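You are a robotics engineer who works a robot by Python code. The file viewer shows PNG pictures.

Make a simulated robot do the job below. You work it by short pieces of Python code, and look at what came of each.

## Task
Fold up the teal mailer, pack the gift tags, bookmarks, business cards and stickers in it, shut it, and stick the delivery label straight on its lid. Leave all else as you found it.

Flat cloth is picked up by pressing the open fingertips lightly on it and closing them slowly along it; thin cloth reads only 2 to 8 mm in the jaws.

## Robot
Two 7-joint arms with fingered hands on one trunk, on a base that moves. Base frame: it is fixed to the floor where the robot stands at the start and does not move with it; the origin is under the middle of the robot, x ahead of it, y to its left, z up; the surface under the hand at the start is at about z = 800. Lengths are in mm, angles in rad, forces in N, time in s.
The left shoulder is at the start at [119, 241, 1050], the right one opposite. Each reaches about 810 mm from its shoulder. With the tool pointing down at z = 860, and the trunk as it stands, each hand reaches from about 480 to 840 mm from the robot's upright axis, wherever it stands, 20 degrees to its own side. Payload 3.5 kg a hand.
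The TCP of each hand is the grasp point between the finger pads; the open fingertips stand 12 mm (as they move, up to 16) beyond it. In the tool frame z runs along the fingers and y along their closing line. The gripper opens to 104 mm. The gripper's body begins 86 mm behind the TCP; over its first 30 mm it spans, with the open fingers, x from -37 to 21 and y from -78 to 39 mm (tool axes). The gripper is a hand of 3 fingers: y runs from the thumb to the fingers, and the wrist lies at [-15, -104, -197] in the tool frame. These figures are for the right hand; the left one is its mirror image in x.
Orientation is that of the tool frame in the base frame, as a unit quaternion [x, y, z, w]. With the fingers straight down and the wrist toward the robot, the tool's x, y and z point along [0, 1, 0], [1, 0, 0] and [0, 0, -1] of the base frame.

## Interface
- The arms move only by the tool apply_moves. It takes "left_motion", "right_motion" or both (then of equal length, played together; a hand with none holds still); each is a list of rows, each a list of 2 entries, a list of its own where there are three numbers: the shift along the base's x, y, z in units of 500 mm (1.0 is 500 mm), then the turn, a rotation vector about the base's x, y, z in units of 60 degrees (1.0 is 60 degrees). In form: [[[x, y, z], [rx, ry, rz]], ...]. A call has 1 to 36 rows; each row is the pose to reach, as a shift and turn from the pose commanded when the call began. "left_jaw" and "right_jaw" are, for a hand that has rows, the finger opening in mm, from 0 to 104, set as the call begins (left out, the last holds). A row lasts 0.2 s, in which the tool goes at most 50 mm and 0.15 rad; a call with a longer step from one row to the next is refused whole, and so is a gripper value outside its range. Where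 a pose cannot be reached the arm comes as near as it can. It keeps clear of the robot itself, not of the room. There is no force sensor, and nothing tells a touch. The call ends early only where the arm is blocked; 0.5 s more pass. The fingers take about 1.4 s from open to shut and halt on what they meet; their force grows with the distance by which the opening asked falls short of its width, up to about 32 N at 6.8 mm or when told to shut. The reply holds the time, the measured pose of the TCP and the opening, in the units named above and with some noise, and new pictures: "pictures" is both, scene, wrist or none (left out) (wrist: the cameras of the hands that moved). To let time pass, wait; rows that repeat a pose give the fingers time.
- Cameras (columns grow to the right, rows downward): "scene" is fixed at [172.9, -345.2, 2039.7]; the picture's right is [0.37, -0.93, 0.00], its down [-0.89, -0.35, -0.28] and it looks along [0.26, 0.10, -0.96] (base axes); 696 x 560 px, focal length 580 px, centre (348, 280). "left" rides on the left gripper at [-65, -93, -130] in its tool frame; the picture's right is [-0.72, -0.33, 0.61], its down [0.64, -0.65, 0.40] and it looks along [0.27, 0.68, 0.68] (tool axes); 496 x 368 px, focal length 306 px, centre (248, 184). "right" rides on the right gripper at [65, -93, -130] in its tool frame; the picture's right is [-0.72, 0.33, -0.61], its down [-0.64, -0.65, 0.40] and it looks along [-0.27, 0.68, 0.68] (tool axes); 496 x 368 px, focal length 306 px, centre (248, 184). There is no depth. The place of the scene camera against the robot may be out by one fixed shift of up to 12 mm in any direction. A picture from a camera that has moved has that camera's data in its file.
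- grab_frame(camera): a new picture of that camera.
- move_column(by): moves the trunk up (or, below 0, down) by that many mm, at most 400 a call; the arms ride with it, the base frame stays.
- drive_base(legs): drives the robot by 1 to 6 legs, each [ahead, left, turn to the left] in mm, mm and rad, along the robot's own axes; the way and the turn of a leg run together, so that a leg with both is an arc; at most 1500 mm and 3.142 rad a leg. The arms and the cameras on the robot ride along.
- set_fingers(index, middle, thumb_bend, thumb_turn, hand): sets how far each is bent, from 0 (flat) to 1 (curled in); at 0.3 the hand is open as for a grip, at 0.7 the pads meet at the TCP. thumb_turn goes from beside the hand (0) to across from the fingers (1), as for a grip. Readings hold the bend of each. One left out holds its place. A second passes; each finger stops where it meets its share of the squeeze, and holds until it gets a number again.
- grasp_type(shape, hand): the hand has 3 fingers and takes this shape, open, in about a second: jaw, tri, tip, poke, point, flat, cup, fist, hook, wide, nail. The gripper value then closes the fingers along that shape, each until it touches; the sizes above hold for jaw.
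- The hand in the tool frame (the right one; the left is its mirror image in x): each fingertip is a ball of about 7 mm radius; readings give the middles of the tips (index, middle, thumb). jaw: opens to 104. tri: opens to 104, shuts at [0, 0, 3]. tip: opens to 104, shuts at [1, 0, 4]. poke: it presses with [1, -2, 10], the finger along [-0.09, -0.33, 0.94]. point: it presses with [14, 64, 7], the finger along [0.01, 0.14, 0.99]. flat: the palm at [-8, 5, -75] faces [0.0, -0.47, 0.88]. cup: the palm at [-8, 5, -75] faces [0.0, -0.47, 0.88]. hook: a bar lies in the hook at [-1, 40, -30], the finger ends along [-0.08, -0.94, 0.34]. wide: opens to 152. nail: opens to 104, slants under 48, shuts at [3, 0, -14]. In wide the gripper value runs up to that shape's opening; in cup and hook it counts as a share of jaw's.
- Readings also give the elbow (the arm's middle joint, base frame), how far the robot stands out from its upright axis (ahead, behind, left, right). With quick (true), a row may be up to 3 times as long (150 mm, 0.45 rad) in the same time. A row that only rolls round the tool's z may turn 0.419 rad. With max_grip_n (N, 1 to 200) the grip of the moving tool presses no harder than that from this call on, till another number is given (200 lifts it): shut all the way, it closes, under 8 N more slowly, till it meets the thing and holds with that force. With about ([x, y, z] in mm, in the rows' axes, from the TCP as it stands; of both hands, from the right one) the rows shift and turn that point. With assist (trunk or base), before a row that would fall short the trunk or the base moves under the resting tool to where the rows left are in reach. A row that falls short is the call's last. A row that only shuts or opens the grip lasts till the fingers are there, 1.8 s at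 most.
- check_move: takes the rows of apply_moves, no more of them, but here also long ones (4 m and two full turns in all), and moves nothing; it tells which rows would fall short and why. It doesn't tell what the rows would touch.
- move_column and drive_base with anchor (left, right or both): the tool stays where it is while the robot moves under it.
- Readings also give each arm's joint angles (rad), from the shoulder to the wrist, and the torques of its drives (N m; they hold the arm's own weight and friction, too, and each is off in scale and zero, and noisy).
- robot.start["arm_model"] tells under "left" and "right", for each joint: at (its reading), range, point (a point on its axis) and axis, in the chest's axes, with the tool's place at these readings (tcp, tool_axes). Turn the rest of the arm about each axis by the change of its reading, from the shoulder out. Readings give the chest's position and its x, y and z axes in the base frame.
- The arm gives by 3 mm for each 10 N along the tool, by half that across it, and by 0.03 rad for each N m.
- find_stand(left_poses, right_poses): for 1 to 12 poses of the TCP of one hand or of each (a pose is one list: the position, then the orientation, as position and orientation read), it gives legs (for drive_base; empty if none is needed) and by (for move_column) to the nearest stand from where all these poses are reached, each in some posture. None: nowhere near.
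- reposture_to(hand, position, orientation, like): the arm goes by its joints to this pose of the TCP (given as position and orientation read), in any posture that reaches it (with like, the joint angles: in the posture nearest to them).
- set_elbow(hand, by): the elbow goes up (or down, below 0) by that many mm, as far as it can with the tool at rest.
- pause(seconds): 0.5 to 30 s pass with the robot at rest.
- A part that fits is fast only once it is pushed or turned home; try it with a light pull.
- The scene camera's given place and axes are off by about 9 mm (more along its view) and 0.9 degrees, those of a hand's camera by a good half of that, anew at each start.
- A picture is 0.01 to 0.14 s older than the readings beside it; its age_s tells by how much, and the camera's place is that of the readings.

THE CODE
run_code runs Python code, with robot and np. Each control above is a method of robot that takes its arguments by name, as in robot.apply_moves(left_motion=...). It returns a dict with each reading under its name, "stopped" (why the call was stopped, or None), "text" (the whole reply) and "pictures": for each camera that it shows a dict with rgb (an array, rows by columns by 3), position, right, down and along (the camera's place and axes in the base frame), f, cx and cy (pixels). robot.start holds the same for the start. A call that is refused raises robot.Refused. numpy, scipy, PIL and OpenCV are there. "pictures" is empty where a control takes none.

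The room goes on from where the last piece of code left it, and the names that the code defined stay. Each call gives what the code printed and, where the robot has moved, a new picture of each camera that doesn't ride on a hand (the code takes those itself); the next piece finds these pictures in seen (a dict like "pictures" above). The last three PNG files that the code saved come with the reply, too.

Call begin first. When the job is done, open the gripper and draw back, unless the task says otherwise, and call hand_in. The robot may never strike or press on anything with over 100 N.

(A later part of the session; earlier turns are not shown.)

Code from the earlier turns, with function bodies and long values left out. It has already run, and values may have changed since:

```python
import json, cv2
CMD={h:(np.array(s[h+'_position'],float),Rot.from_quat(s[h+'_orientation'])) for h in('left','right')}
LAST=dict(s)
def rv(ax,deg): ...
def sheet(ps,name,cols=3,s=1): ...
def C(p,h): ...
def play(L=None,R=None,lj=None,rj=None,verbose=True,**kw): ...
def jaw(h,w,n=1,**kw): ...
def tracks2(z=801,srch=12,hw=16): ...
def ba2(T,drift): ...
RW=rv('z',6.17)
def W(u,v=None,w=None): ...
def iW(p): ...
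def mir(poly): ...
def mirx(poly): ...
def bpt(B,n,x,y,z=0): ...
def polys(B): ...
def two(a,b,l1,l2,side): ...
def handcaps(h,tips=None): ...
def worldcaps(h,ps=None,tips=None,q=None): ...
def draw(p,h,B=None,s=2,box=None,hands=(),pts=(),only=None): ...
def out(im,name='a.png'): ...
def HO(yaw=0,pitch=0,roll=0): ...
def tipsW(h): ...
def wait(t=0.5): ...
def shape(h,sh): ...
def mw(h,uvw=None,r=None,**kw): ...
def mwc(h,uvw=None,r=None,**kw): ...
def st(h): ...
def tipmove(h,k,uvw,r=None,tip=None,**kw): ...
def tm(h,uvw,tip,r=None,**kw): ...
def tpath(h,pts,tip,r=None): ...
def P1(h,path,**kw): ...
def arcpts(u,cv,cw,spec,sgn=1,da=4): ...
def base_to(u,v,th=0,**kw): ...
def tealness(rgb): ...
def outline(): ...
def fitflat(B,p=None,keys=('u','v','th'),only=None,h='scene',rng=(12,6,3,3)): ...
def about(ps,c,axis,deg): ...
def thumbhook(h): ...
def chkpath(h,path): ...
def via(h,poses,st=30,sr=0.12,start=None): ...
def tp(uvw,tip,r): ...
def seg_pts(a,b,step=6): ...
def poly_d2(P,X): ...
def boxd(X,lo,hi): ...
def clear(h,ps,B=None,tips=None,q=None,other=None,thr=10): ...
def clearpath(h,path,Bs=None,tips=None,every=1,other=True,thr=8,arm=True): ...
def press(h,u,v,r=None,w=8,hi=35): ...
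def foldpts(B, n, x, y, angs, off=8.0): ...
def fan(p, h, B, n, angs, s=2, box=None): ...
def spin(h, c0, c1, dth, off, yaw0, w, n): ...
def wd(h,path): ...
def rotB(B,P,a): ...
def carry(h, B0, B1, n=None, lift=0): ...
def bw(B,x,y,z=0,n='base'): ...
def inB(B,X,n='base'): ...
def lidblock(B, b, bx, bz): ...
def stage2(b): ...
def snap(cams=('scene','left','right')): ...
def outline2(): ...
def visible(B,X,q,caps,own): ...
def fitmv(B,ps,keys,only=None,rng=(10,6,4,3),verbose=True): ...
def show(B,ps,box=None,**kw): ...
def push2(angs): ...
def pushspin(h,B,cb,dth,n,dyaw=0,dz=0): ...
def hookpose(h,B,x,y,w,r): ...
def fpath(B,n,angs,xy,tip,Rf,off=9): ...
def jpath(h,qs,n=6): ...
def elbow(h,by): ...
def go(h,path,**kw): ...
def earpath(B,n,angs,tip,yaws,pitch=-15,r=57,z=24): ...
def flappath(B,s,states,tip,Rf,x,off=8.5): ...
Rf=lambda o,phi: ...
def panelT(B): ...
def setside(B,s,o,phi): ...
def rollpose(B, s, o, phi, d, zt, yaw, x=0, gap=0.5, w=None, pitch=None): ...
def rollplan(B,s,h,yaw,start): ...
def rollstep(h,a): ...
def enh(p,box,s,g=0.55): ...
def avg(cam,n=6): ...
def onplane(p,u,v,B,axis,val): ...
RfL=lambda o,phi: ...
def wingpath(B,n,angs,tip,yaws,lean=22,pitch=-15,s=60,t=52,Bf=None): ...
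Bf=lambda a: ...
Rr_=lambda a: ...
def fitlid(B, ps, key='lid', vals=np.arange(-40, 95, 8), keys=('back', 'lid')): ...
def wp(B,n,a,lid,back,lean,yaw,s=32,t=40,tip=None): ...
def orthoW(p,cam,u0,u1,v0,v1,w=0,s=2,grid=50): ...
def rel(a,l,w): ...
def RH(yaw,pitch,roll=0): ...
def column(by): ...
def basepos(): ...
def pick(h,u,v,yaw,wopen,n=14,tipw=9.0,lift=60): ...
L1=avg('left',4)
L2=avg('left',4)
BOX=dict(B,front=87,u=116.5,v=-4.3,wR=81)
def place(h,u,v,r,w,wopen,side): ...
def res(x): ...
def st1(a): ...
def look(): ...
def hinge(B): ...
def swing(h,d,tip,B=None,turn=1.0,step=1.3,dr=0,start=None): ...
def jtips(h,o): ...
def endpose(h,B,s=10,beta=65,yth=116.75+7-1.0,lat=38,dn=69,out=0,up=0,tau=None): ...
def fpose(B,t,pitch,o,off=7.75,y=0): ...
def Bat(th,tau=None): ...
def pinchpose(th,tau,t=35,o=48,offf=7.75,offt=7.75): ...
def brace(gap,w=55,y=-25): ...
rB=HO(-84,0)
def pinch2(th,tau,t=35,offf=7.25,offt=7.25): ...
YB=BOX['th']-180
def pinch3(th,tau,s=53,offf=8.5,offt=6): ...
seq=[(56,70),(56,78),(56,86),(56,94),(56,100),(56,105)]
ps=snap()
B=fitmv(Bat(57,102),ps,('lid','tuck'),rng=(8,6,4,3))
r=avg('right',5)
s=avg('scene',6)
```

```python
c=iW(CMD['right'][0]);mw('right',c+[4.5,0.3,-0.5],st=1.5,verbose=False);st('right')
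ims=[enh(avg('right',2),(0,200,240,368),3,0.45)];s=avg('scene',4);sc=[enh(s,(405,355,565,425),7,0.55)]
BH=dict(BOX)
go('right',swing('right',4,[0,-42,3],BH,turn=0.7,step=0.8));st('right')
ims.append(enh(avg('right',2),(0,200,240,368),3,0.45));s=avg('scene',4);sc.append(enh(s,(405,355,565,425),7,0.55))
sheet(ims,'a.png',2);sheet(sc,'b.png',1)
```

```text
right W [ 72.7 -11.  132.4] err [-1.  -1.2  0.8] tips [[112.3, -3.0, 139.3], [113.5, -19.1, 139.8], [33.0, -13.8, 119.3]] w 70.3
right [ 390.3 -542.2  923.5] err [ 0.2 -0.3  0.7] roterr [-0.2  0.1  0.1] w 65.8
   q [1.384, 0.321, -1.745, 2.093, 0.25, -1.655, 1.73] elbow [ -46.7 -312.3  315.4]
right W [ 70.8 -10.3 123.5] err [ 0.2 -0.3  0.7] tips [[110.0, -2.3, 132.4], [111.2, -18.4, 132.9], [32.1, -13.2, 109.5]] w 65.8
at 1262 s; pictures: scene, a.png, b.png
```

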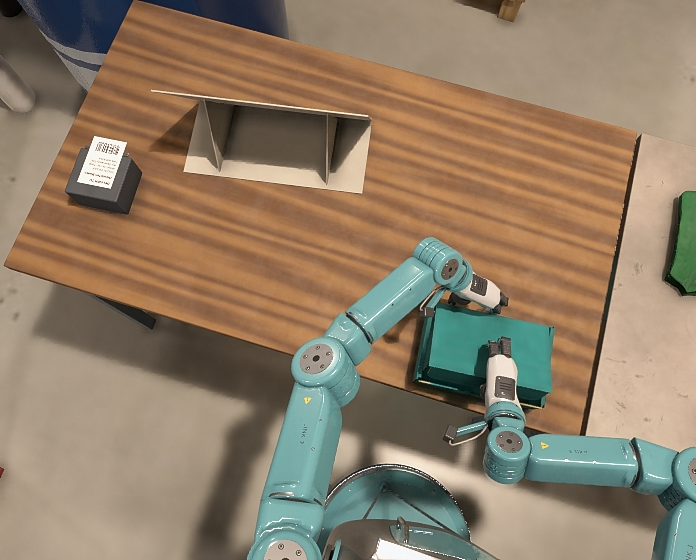

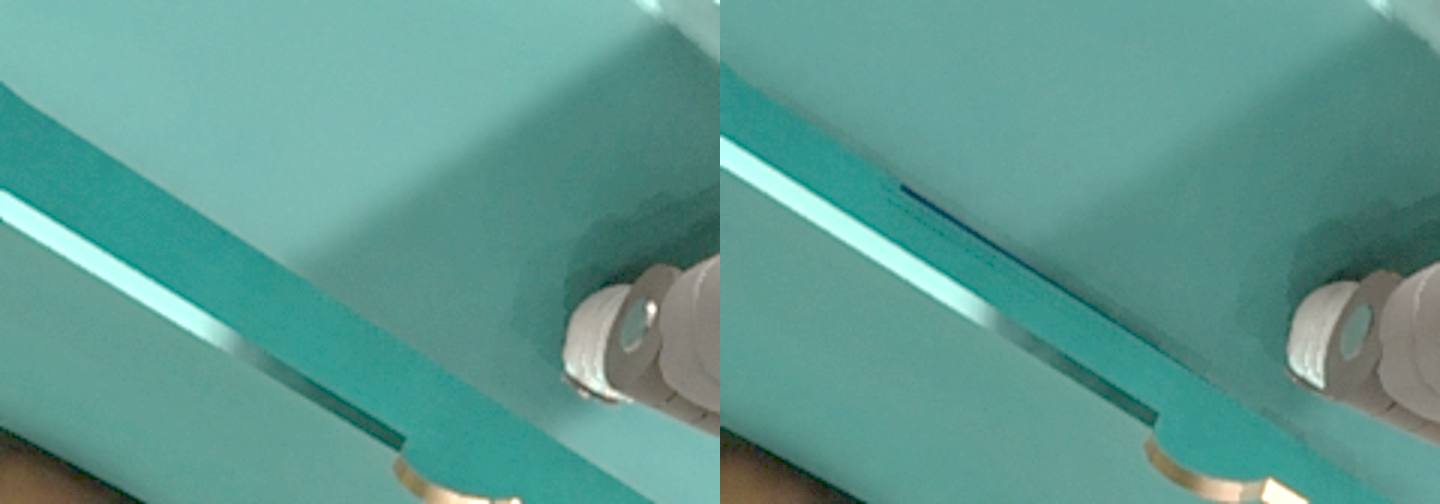

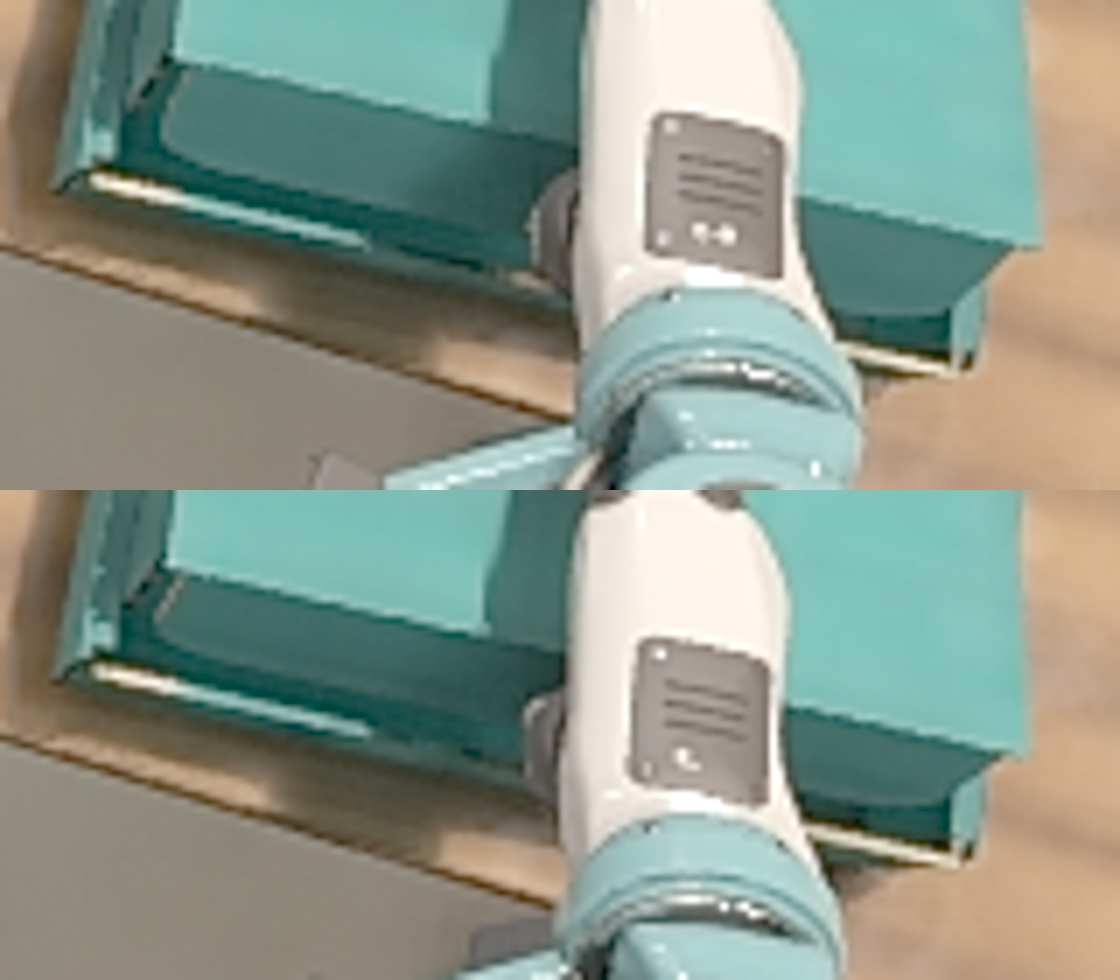

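```python
go('right',swing('right',6,[0,-39,3],BH,turn=0.0,step=0.8,dr=3));st('right')
ps=snap();B=fitmv(Bat(70.5,102),ps,('lid','tuck'),rng=(6,4,3));show(B,ps)
print([inB(B,W(t),n).round(1) for t,n in zip(tipsW('right'),('lid','lid','tuck'))],inB(B,bpt(B,'tuck',-386,0,0),'front'))
```

```text
right [ 384.6 -543.5  908.4] err [-0.3 -0.6  1.3] roterr [-0.1 -0.2  0.1] w 69.2
   q [1.347, 0.316, -1.773, 2.084, 0.197, -1.655, 1.747] elbow [ -51.9 -311.   305.8]
right W [ 65.  -10.9 108.4] err [-0.3 -0.6  1.3] tips [[105.4, -2.0, 117.5], [106.0, -18.4, 117.6], [26.0, -14.4, 93.5]] w 69.2
fit {'lid': 66.6, 'tuck': 100.5} n [106, 5, 18] med 0.89
[array([-246.4,   -5.8,   -8.9]), array([-246.9,   10.6,   -8.8]), array([-356.2,    1. ,   -5.7])] [142.7  -0.    1.3]
at 1264 s; pictures: scene, a.png, s.png
```

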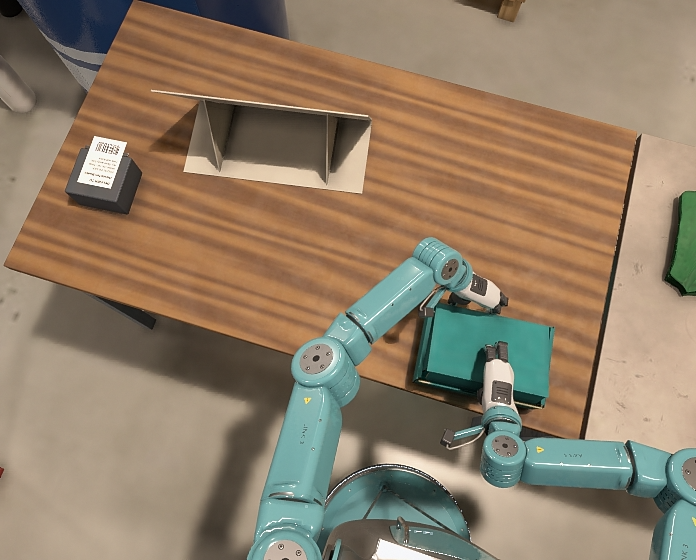

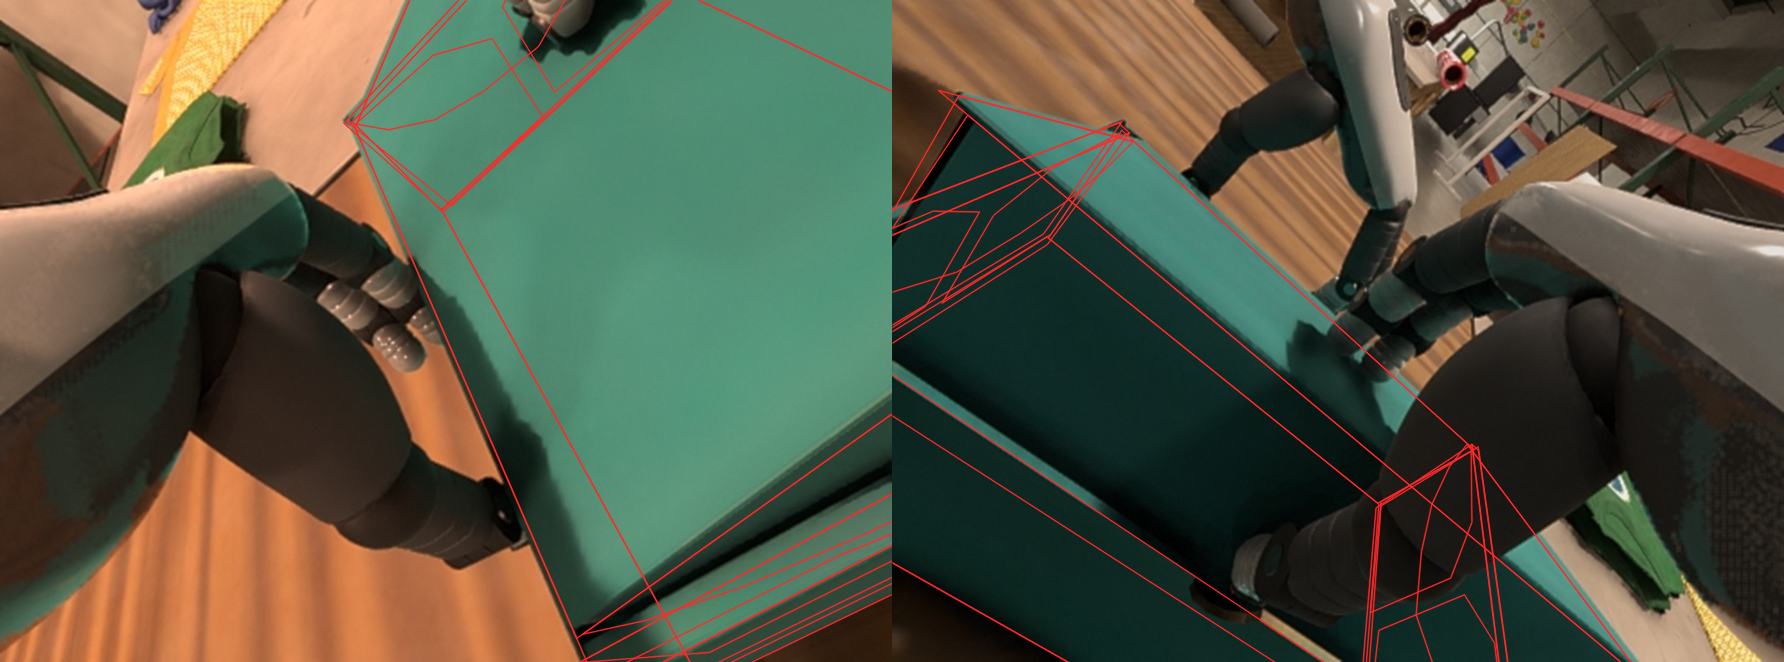

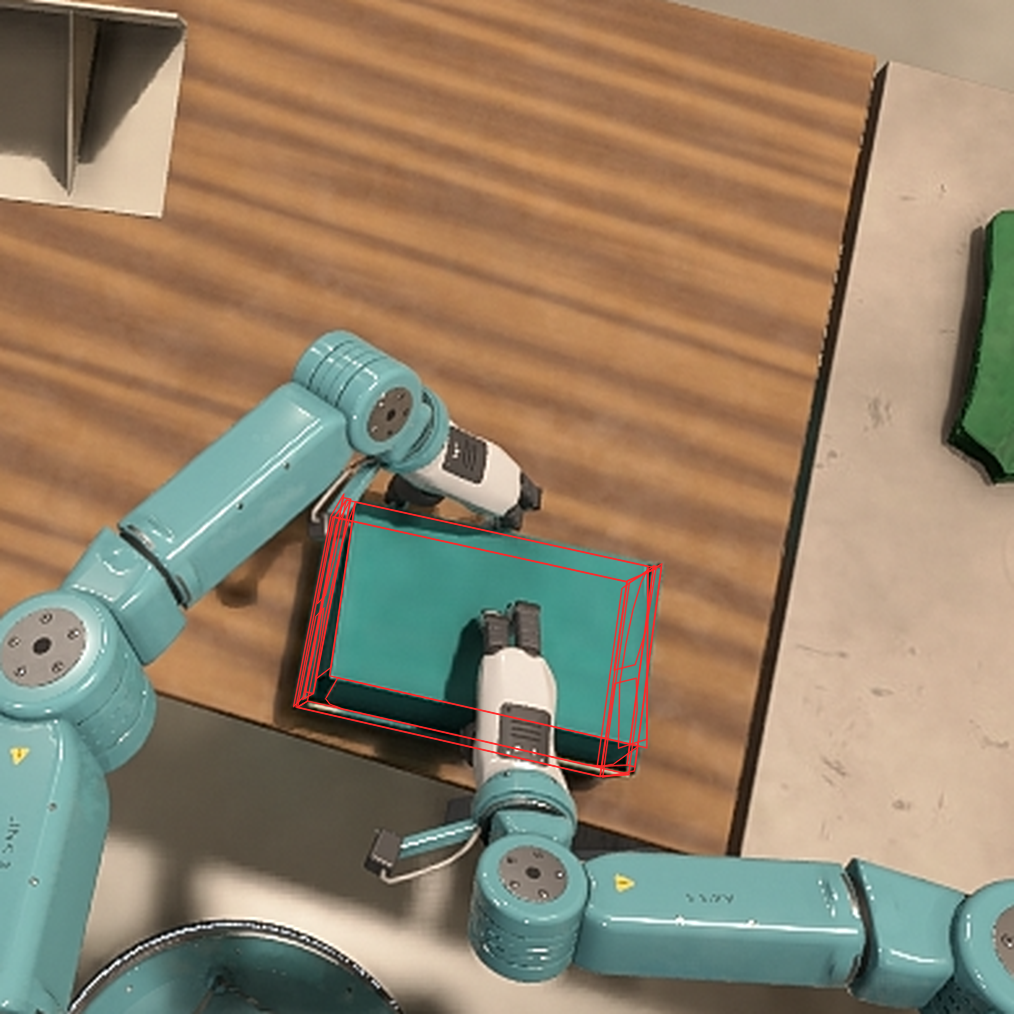

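```python
go('right',via('right',[fpose(Bat(70.5),68,-4,68)],st=3,sr=0.03));st('right')
for o in(80,92,104):
    play(R=[fpose(Bat(70.5),68,-4,o)]*2,rj=o,verbose=False)
st('right')
go('right',[fpose(Bat(a),68,np.interp(a,[70,88],[-4,-10]),104) for a in np.arange(71.5,88.1,0.75)]);st('right')
ps=snap();B=fitmv(Bat(87,88),ps,('lid',),rng=(6,4,3));show(B,ps)
```

```text
right [ 383.7 -541.4  917. ] err [ 1.3 -0.3  0.7] roterr [ 0.1 -0.3 -0.1] w 65.3
   q [1.396, 0.319, -1.637, 2.016, 0.525, -1.595, 1.63] elbow [ -44.7 -311.7  321.2]
right W [ 64.3  -8.8 117. ] err [ 1.3 -0.5  0.7] tips [[104.7, 1.1, 116.5], [105.6, -16.9, 116.6], [24.0, -11.3, 110.2]] w 65.3
right W [ 45.2 -10.7 115.8] err [ 0.1 -1.2  0.7] tips [[103.2, -0.8, 116.4], [104.4, -18.1, 115.2], [-13.8, -15.3, 109.6]] w 98.7
right [ 358.3 -545.8  883.6] err [ 0.5 -0.3  0.9] roterr [ 0.  -0.2  0.2] w 103.6
   q [1.316, 0.312, -1.768, 2.084, 0.291, -1.642, 1.749] elbow [ -54.3 -314.5  293.9]
right W [ 38.6 -10.4  83.6] err [ 0.5 -0.4  0.9] tips [[96.1, -0.2, 90.4], [98.2, -16.9, 90.3], [-19.4, -15.2, 71.2]] w 103.6
fit {'lid': 84.7} n [98, 4, 32] med 0.97
at 1273 s; pictures: scene, a.png, s.png
```

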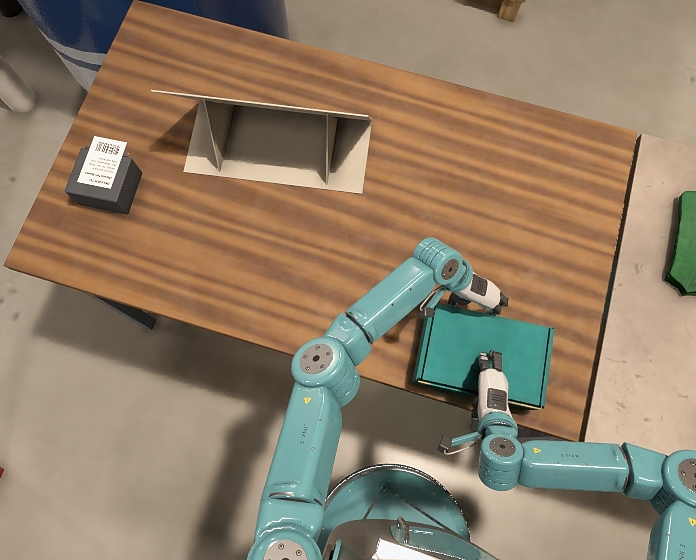

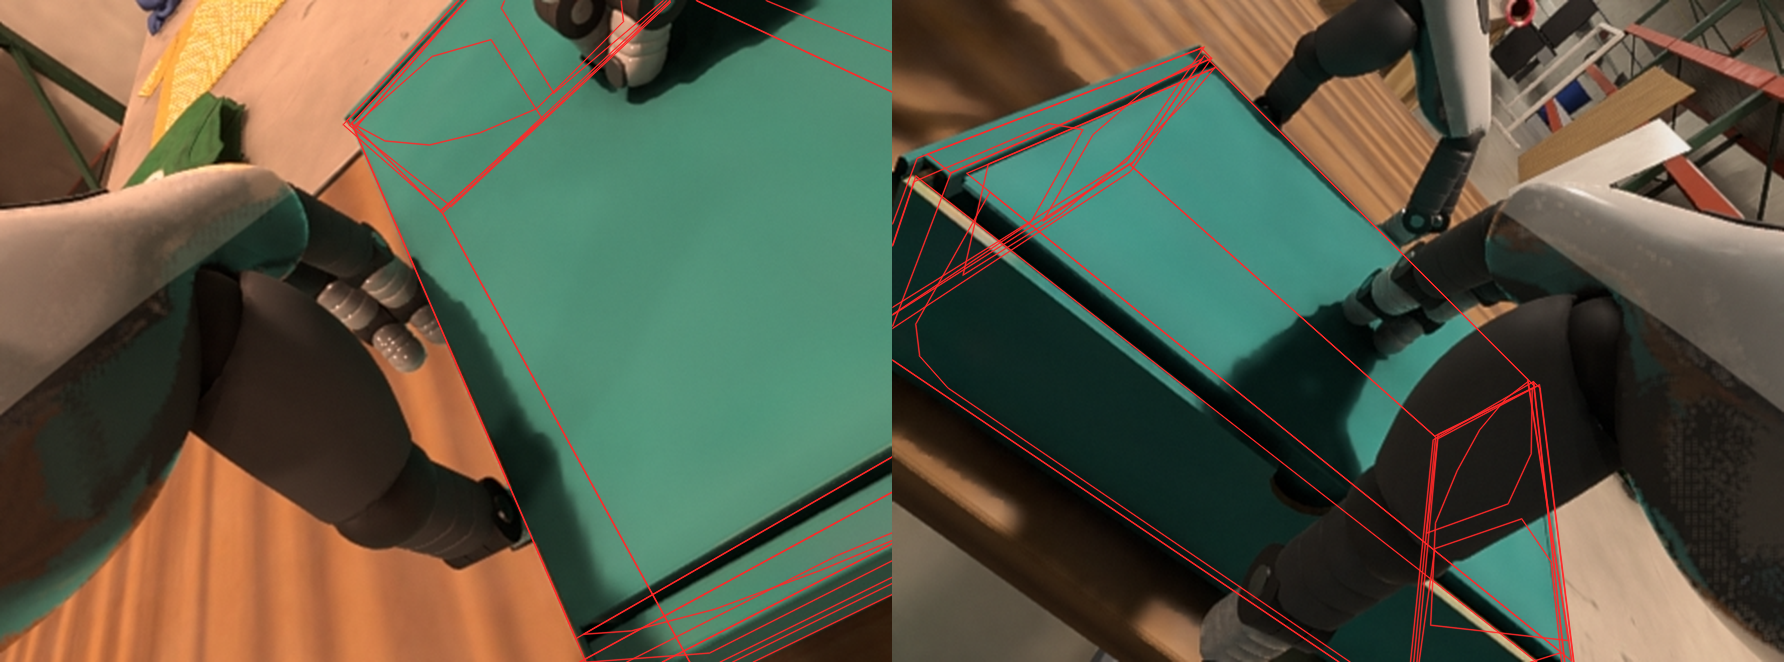

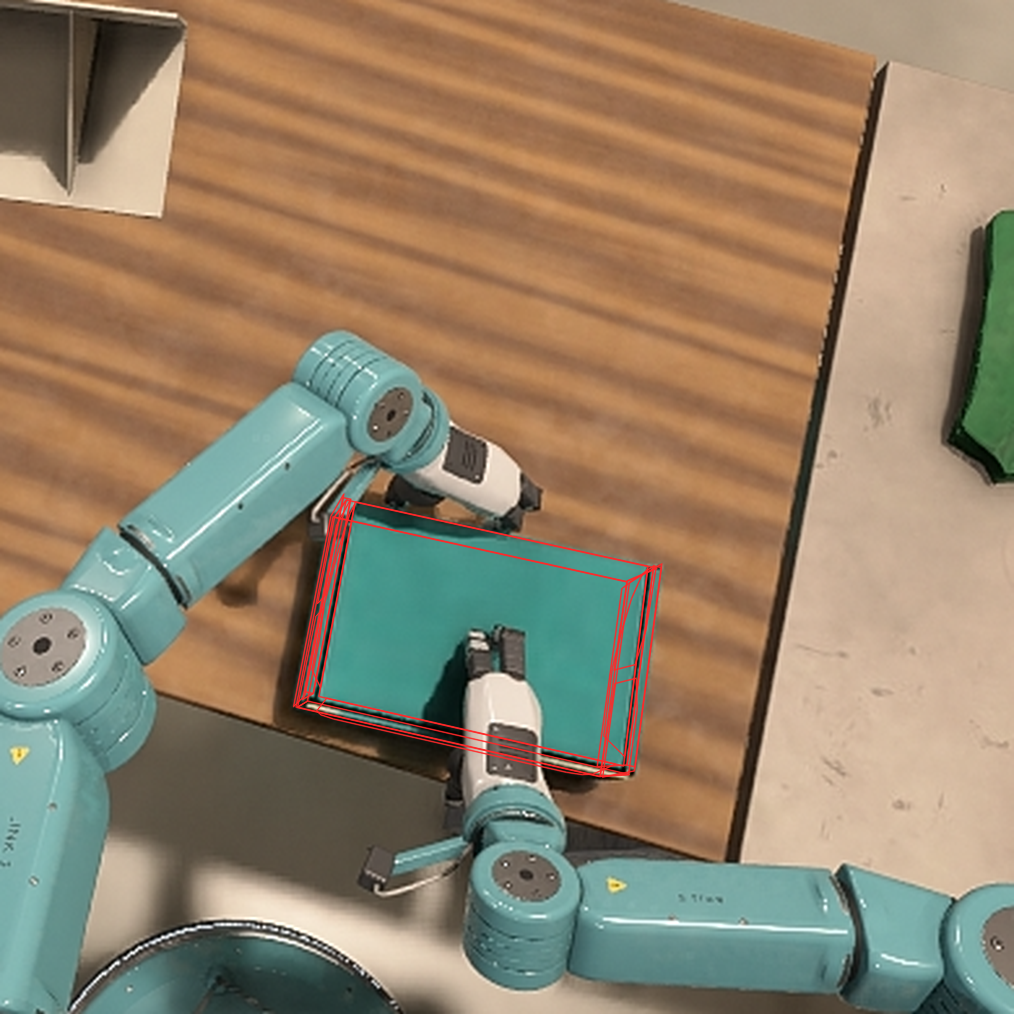

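```python
c=iW(CMD['right'][0]);ims=[]
for d in(2.5,5,7):
    mw('right',c+[0,0,-d],st=1.3,verbose=False);st('right');ims.append(enh(avg('right',2),(0,10,280,300),2.2,0.5))
mw('right',c+[0,0,14],st=2.5,verbose=False);st('right');wait(1.5)
r=avg('right',3);ims.append(enh(r,(0,10,280,300),2.2,0.5));sheet(ims,'b.png',2)
ps=snap();B=fitmv(Bat(88,88),ps,('lid',),rng=(6,4,3));show(B,ps)
```

```text
right W [ 39.8 -11.3  78.9] err [ 1.7 -1.3 -1.3] tips [[97.3, -1.1, 85.7], [99.4, -17.8, 85.6], [-18.2, -16.2, 66.5]] w 103.6
right W [ 39.9 -11.5  78.4] err [ 1.8 -1.4  0.7] tips [[97.4, -1.2, 85.4], [99.4, -17.9, 85.4], [-18.1, -16.3, 65.8]] w 103.6
right W [ 38.6 -10.9  78.7] err [ 0.4 -0.9  3. ] tips [[96.0, -0.6, 86.1], [98.1, -17.3, 86.0], [-19.3, -15.8, 65.7]] w 104.0
right W [ 39.8 -11.2  96.6] err [ 1.7 -1.2 -0.1] tips [[97.4, -1.1, 103.0], [99.4, -17.8, 103.0], [-18.3, -16.0, 84.5]] w 104.0
fit {'lid': 84.6} n [97, 4, 46] med 1.46
at 1279 s; pictures: scene, b.png, a.png, s.png
```

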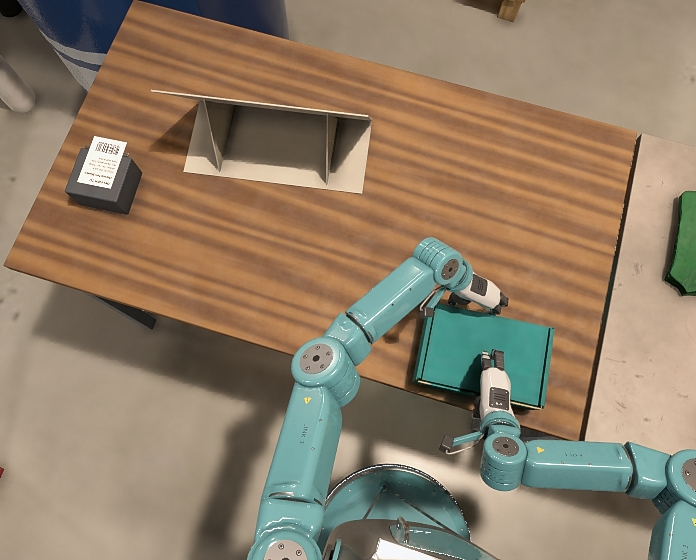

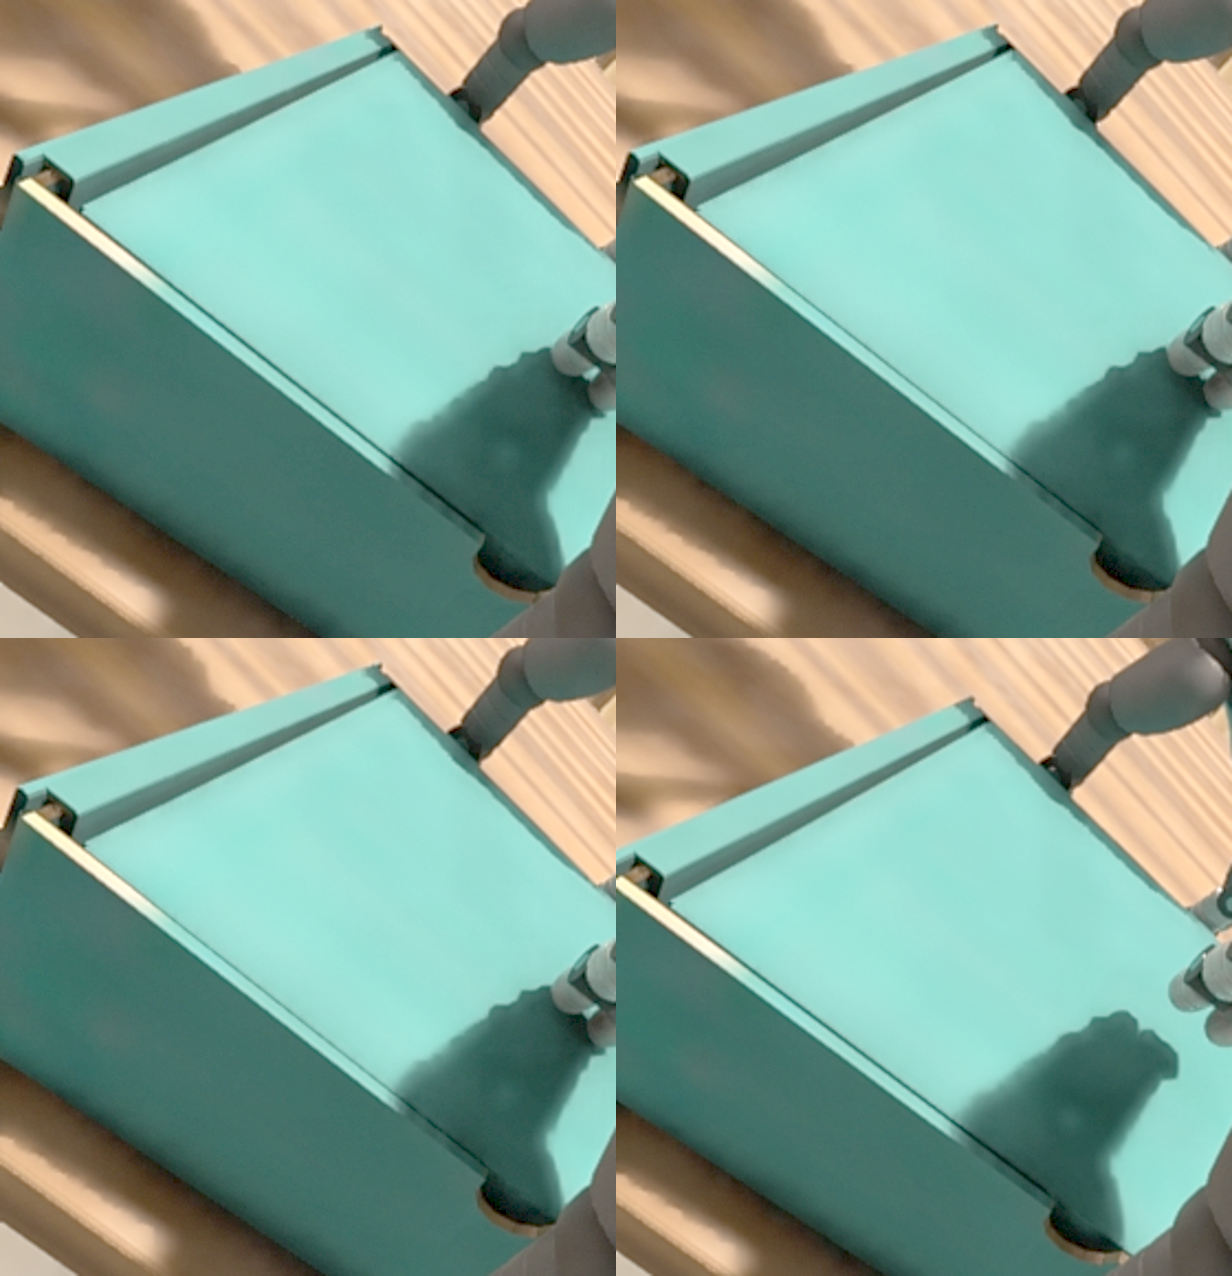

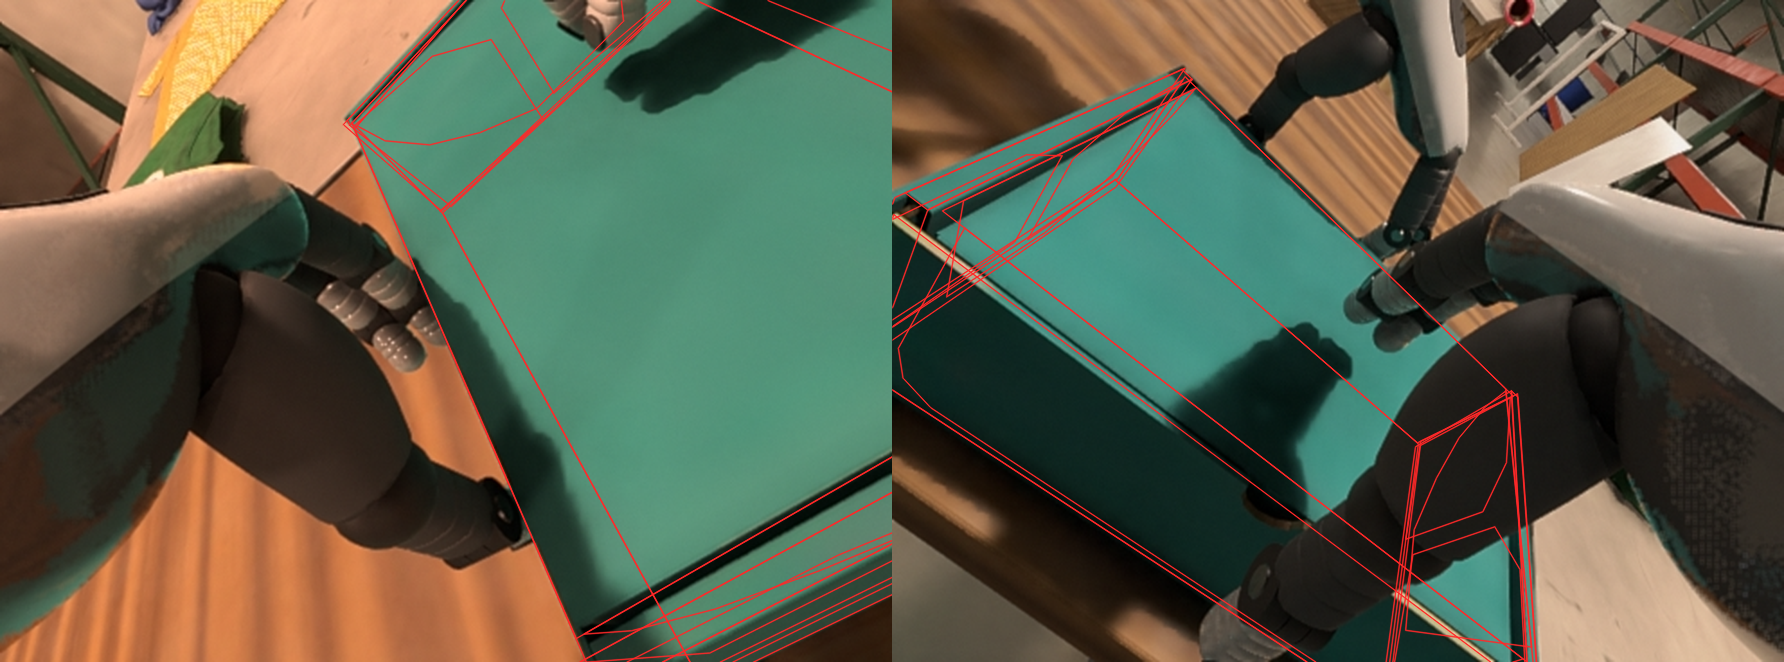

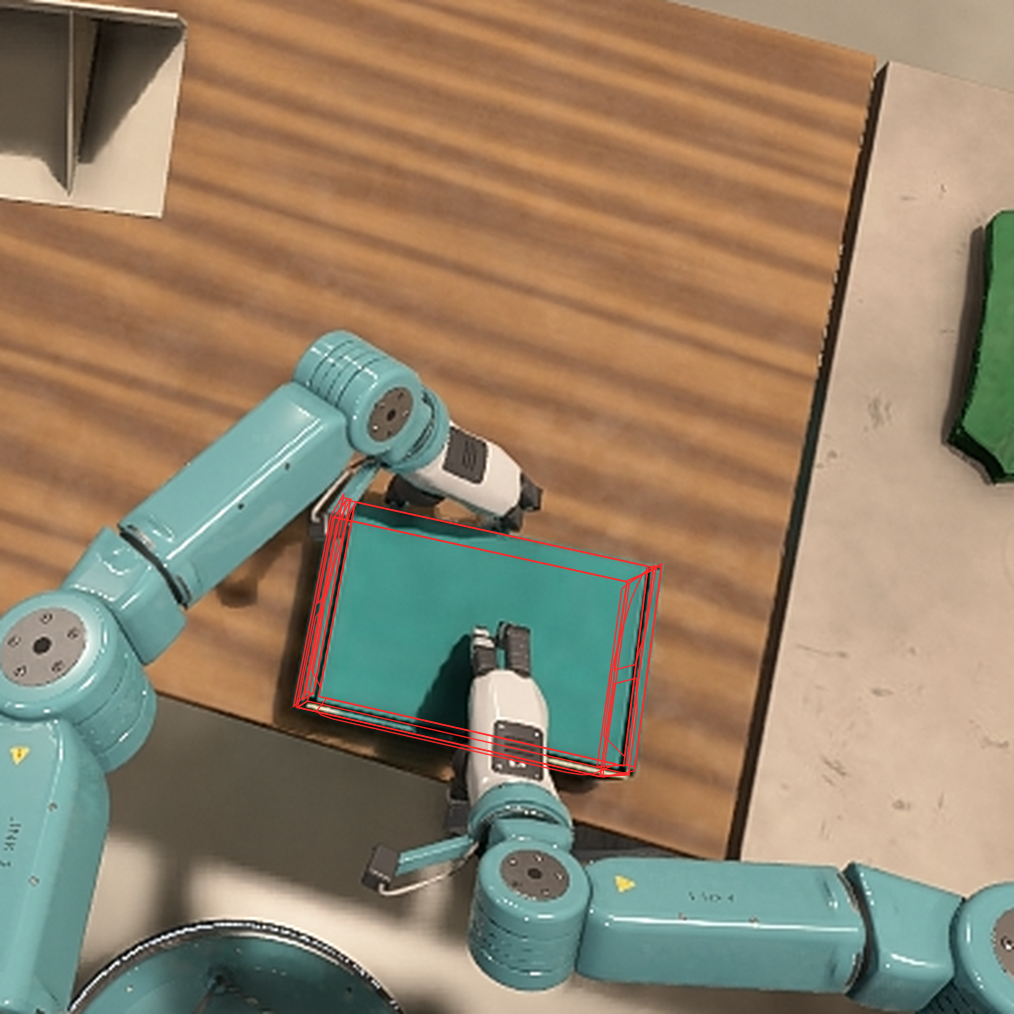

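```python
c=iW(CMD['left'][0])
go('left',via('left',[(W(c+[10,0,0]),rB),(W(c+[10,10,75]),rB)],st=8)+via('left',[(W(205,90,165),rB),(W(170,185,190),HO(-60,-15)),(W(110,200,150),HO(-45,-15))],st=20,start=(W(c+[10,10,75]),rB)))
go('right',via('right',[(W(45,-15,160),HO(4,-10)),(W(80,-130,170),HO(25,-12)),(W(115,-205,150),HO(48,-15))],st=20),rj=70)
BOX.update(lid=88.5,tuck=86,wL=90,wR=90)
ps=snap();B=fitmv(BOX,ps,('u','v','th','front'),rng=(6,4,3));show(B,ps)
l=avg('left',3);r=avg('right',3);sheet([enh(l,(200,0,496,300),2.8,0.6),enh(r,(0,0,296,300),2.8,0.6)],'b.png',2)
```

```text
left [ 406.6 -328.2  948.7] err [-0.1  0.7 -1.3] roterr [-0.3  0.  -0. ] w 60.6
   q [0.85, 1.101, -0.883, 2.016, 1.222, -0.724, 0.0] elbow [-201.5  495.7  303.1]
right [ 455.9 -731.1  950. ] err [ 0.7 -0.   0. ] roterr [0.1 0.1 0.1] w 70.2
   q [1.726, 1.119, -1.946, 1.941, 1.485, -0.333, -0.033] elbow [-174.  -506.3  403.8]
fit {'u': 107.6, 'v': -7.0, 'th': 184.3, 'front': 87.3} n [130, 15, 29] med 0.71
at 1288 s; pictures: scene, a.png, s.png, b.png
```

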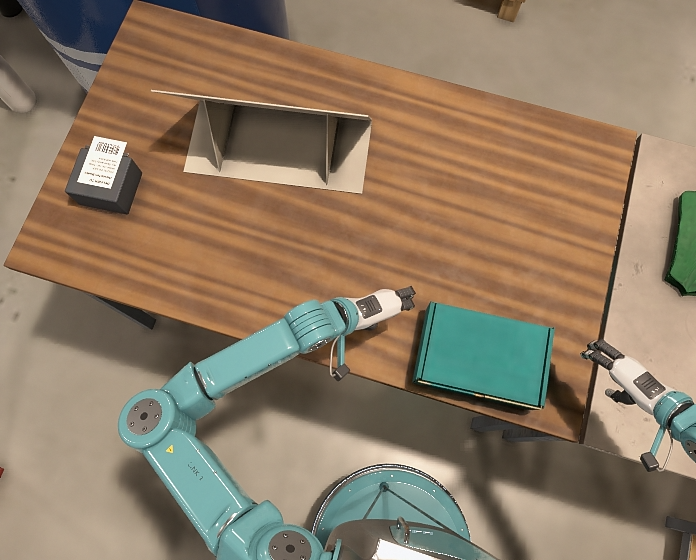

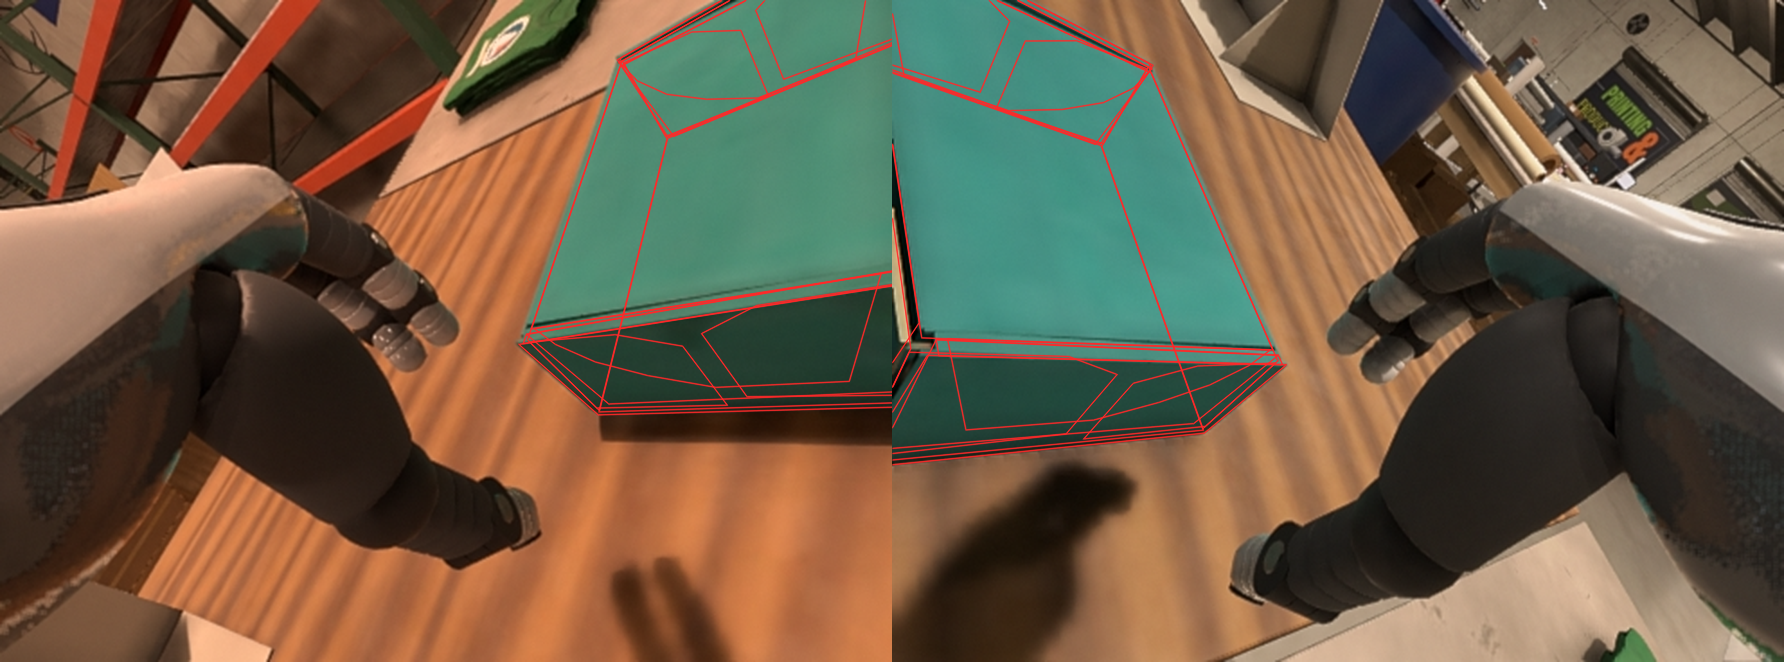

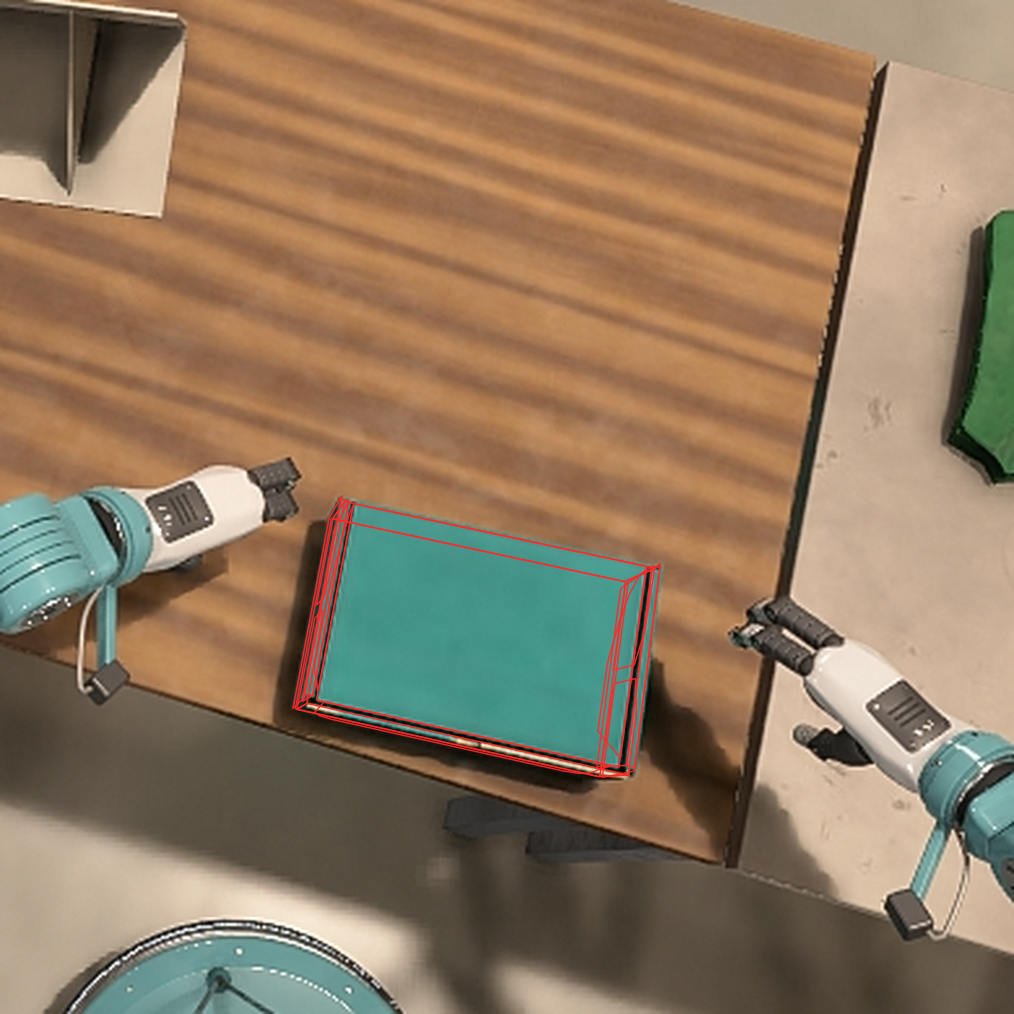

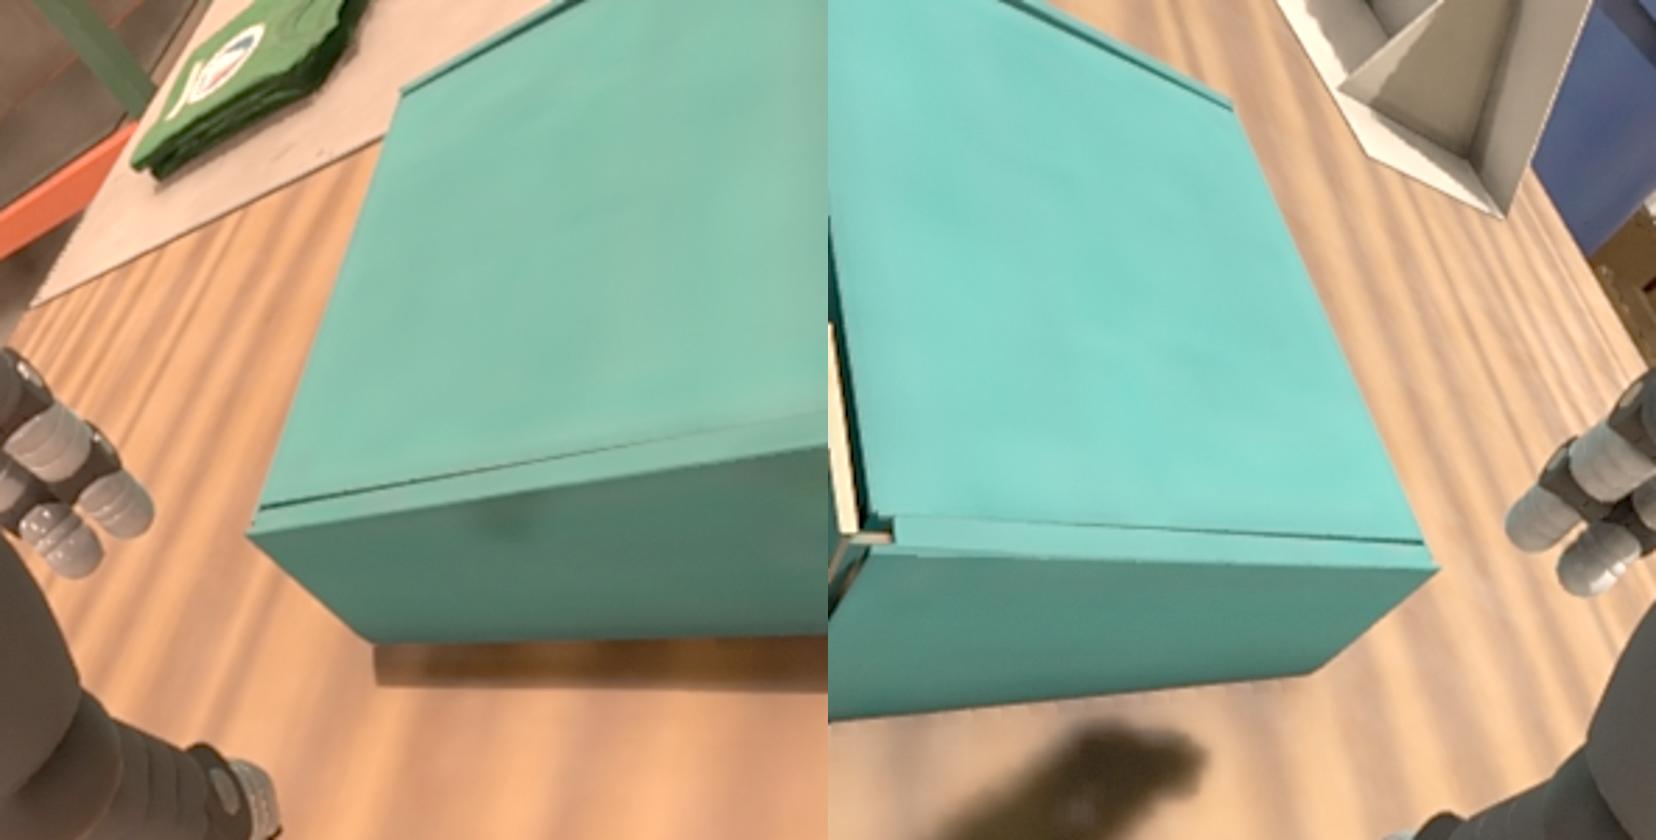

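```python
BOX.update(u=108,v=-7.2,th=184.2,front=87.3)
import os,glob
print(sorted(glob.glob('*.png')))
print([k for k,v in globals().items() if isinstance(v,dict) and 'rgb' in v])
sheet([L1,L2],'a.png',2,1.8)
print(iW(C(L1,'left')['position']),iW(C(L2,'left')['position']))
```

```text
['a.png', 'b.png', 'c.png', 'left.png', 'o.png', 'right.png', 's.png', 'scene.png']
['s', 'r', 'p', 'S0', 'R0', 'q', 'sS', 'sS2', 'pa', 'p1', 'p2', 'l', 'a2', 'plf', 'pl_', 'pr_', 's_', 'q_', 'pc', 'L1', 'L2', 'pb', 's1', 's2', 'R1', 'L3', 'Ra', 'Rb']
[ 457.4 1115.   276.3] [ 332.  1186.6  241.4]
at 1288 s; pictures: a.png
```

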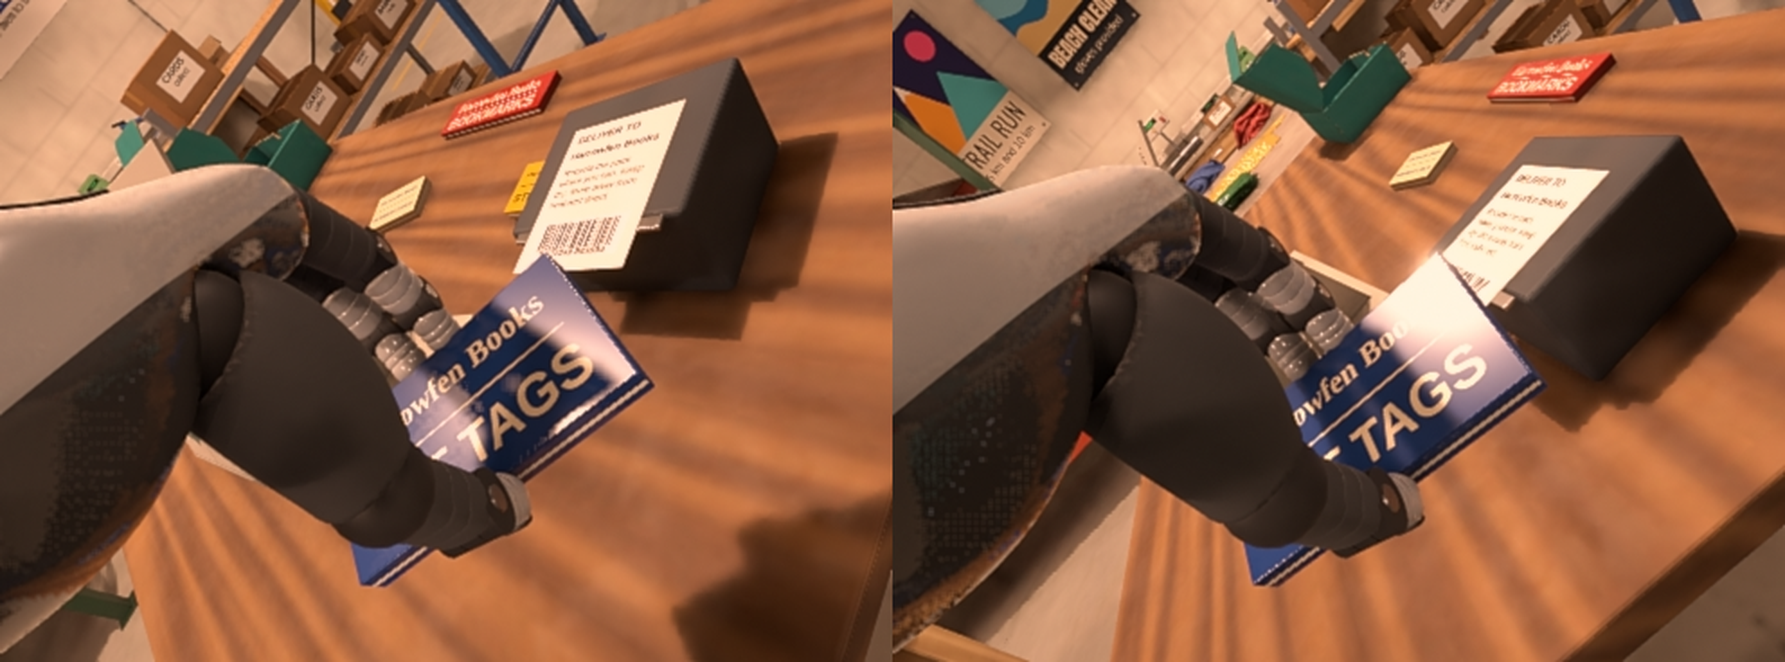

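```python
S=avg('scene',6)
out(enh(S,(55,125,155,225),9,0.7),'s.png')
sheet([enh(L1,(270,20,450,200),4.5,0.7),enh(L2,(290,50,470,230),4.5,0.7)],'a.png',2)
nm=['pa','p1','p2','a2','plf','pl_','pr_','q_','pc','pb','s1','s2']
ims=[]
for n in nm:
    x=globals()[n]['rgb']; im=cv2.resize(x,(496,368)).copy();cv2.putText(im,n,(5,20),0,0.7,(255,255,0),2);ims.append(im)
sheet(ims,'b.png',4,0.9)
```

```text
at 1288 s; pictures: s.png, a.png, b.png
```

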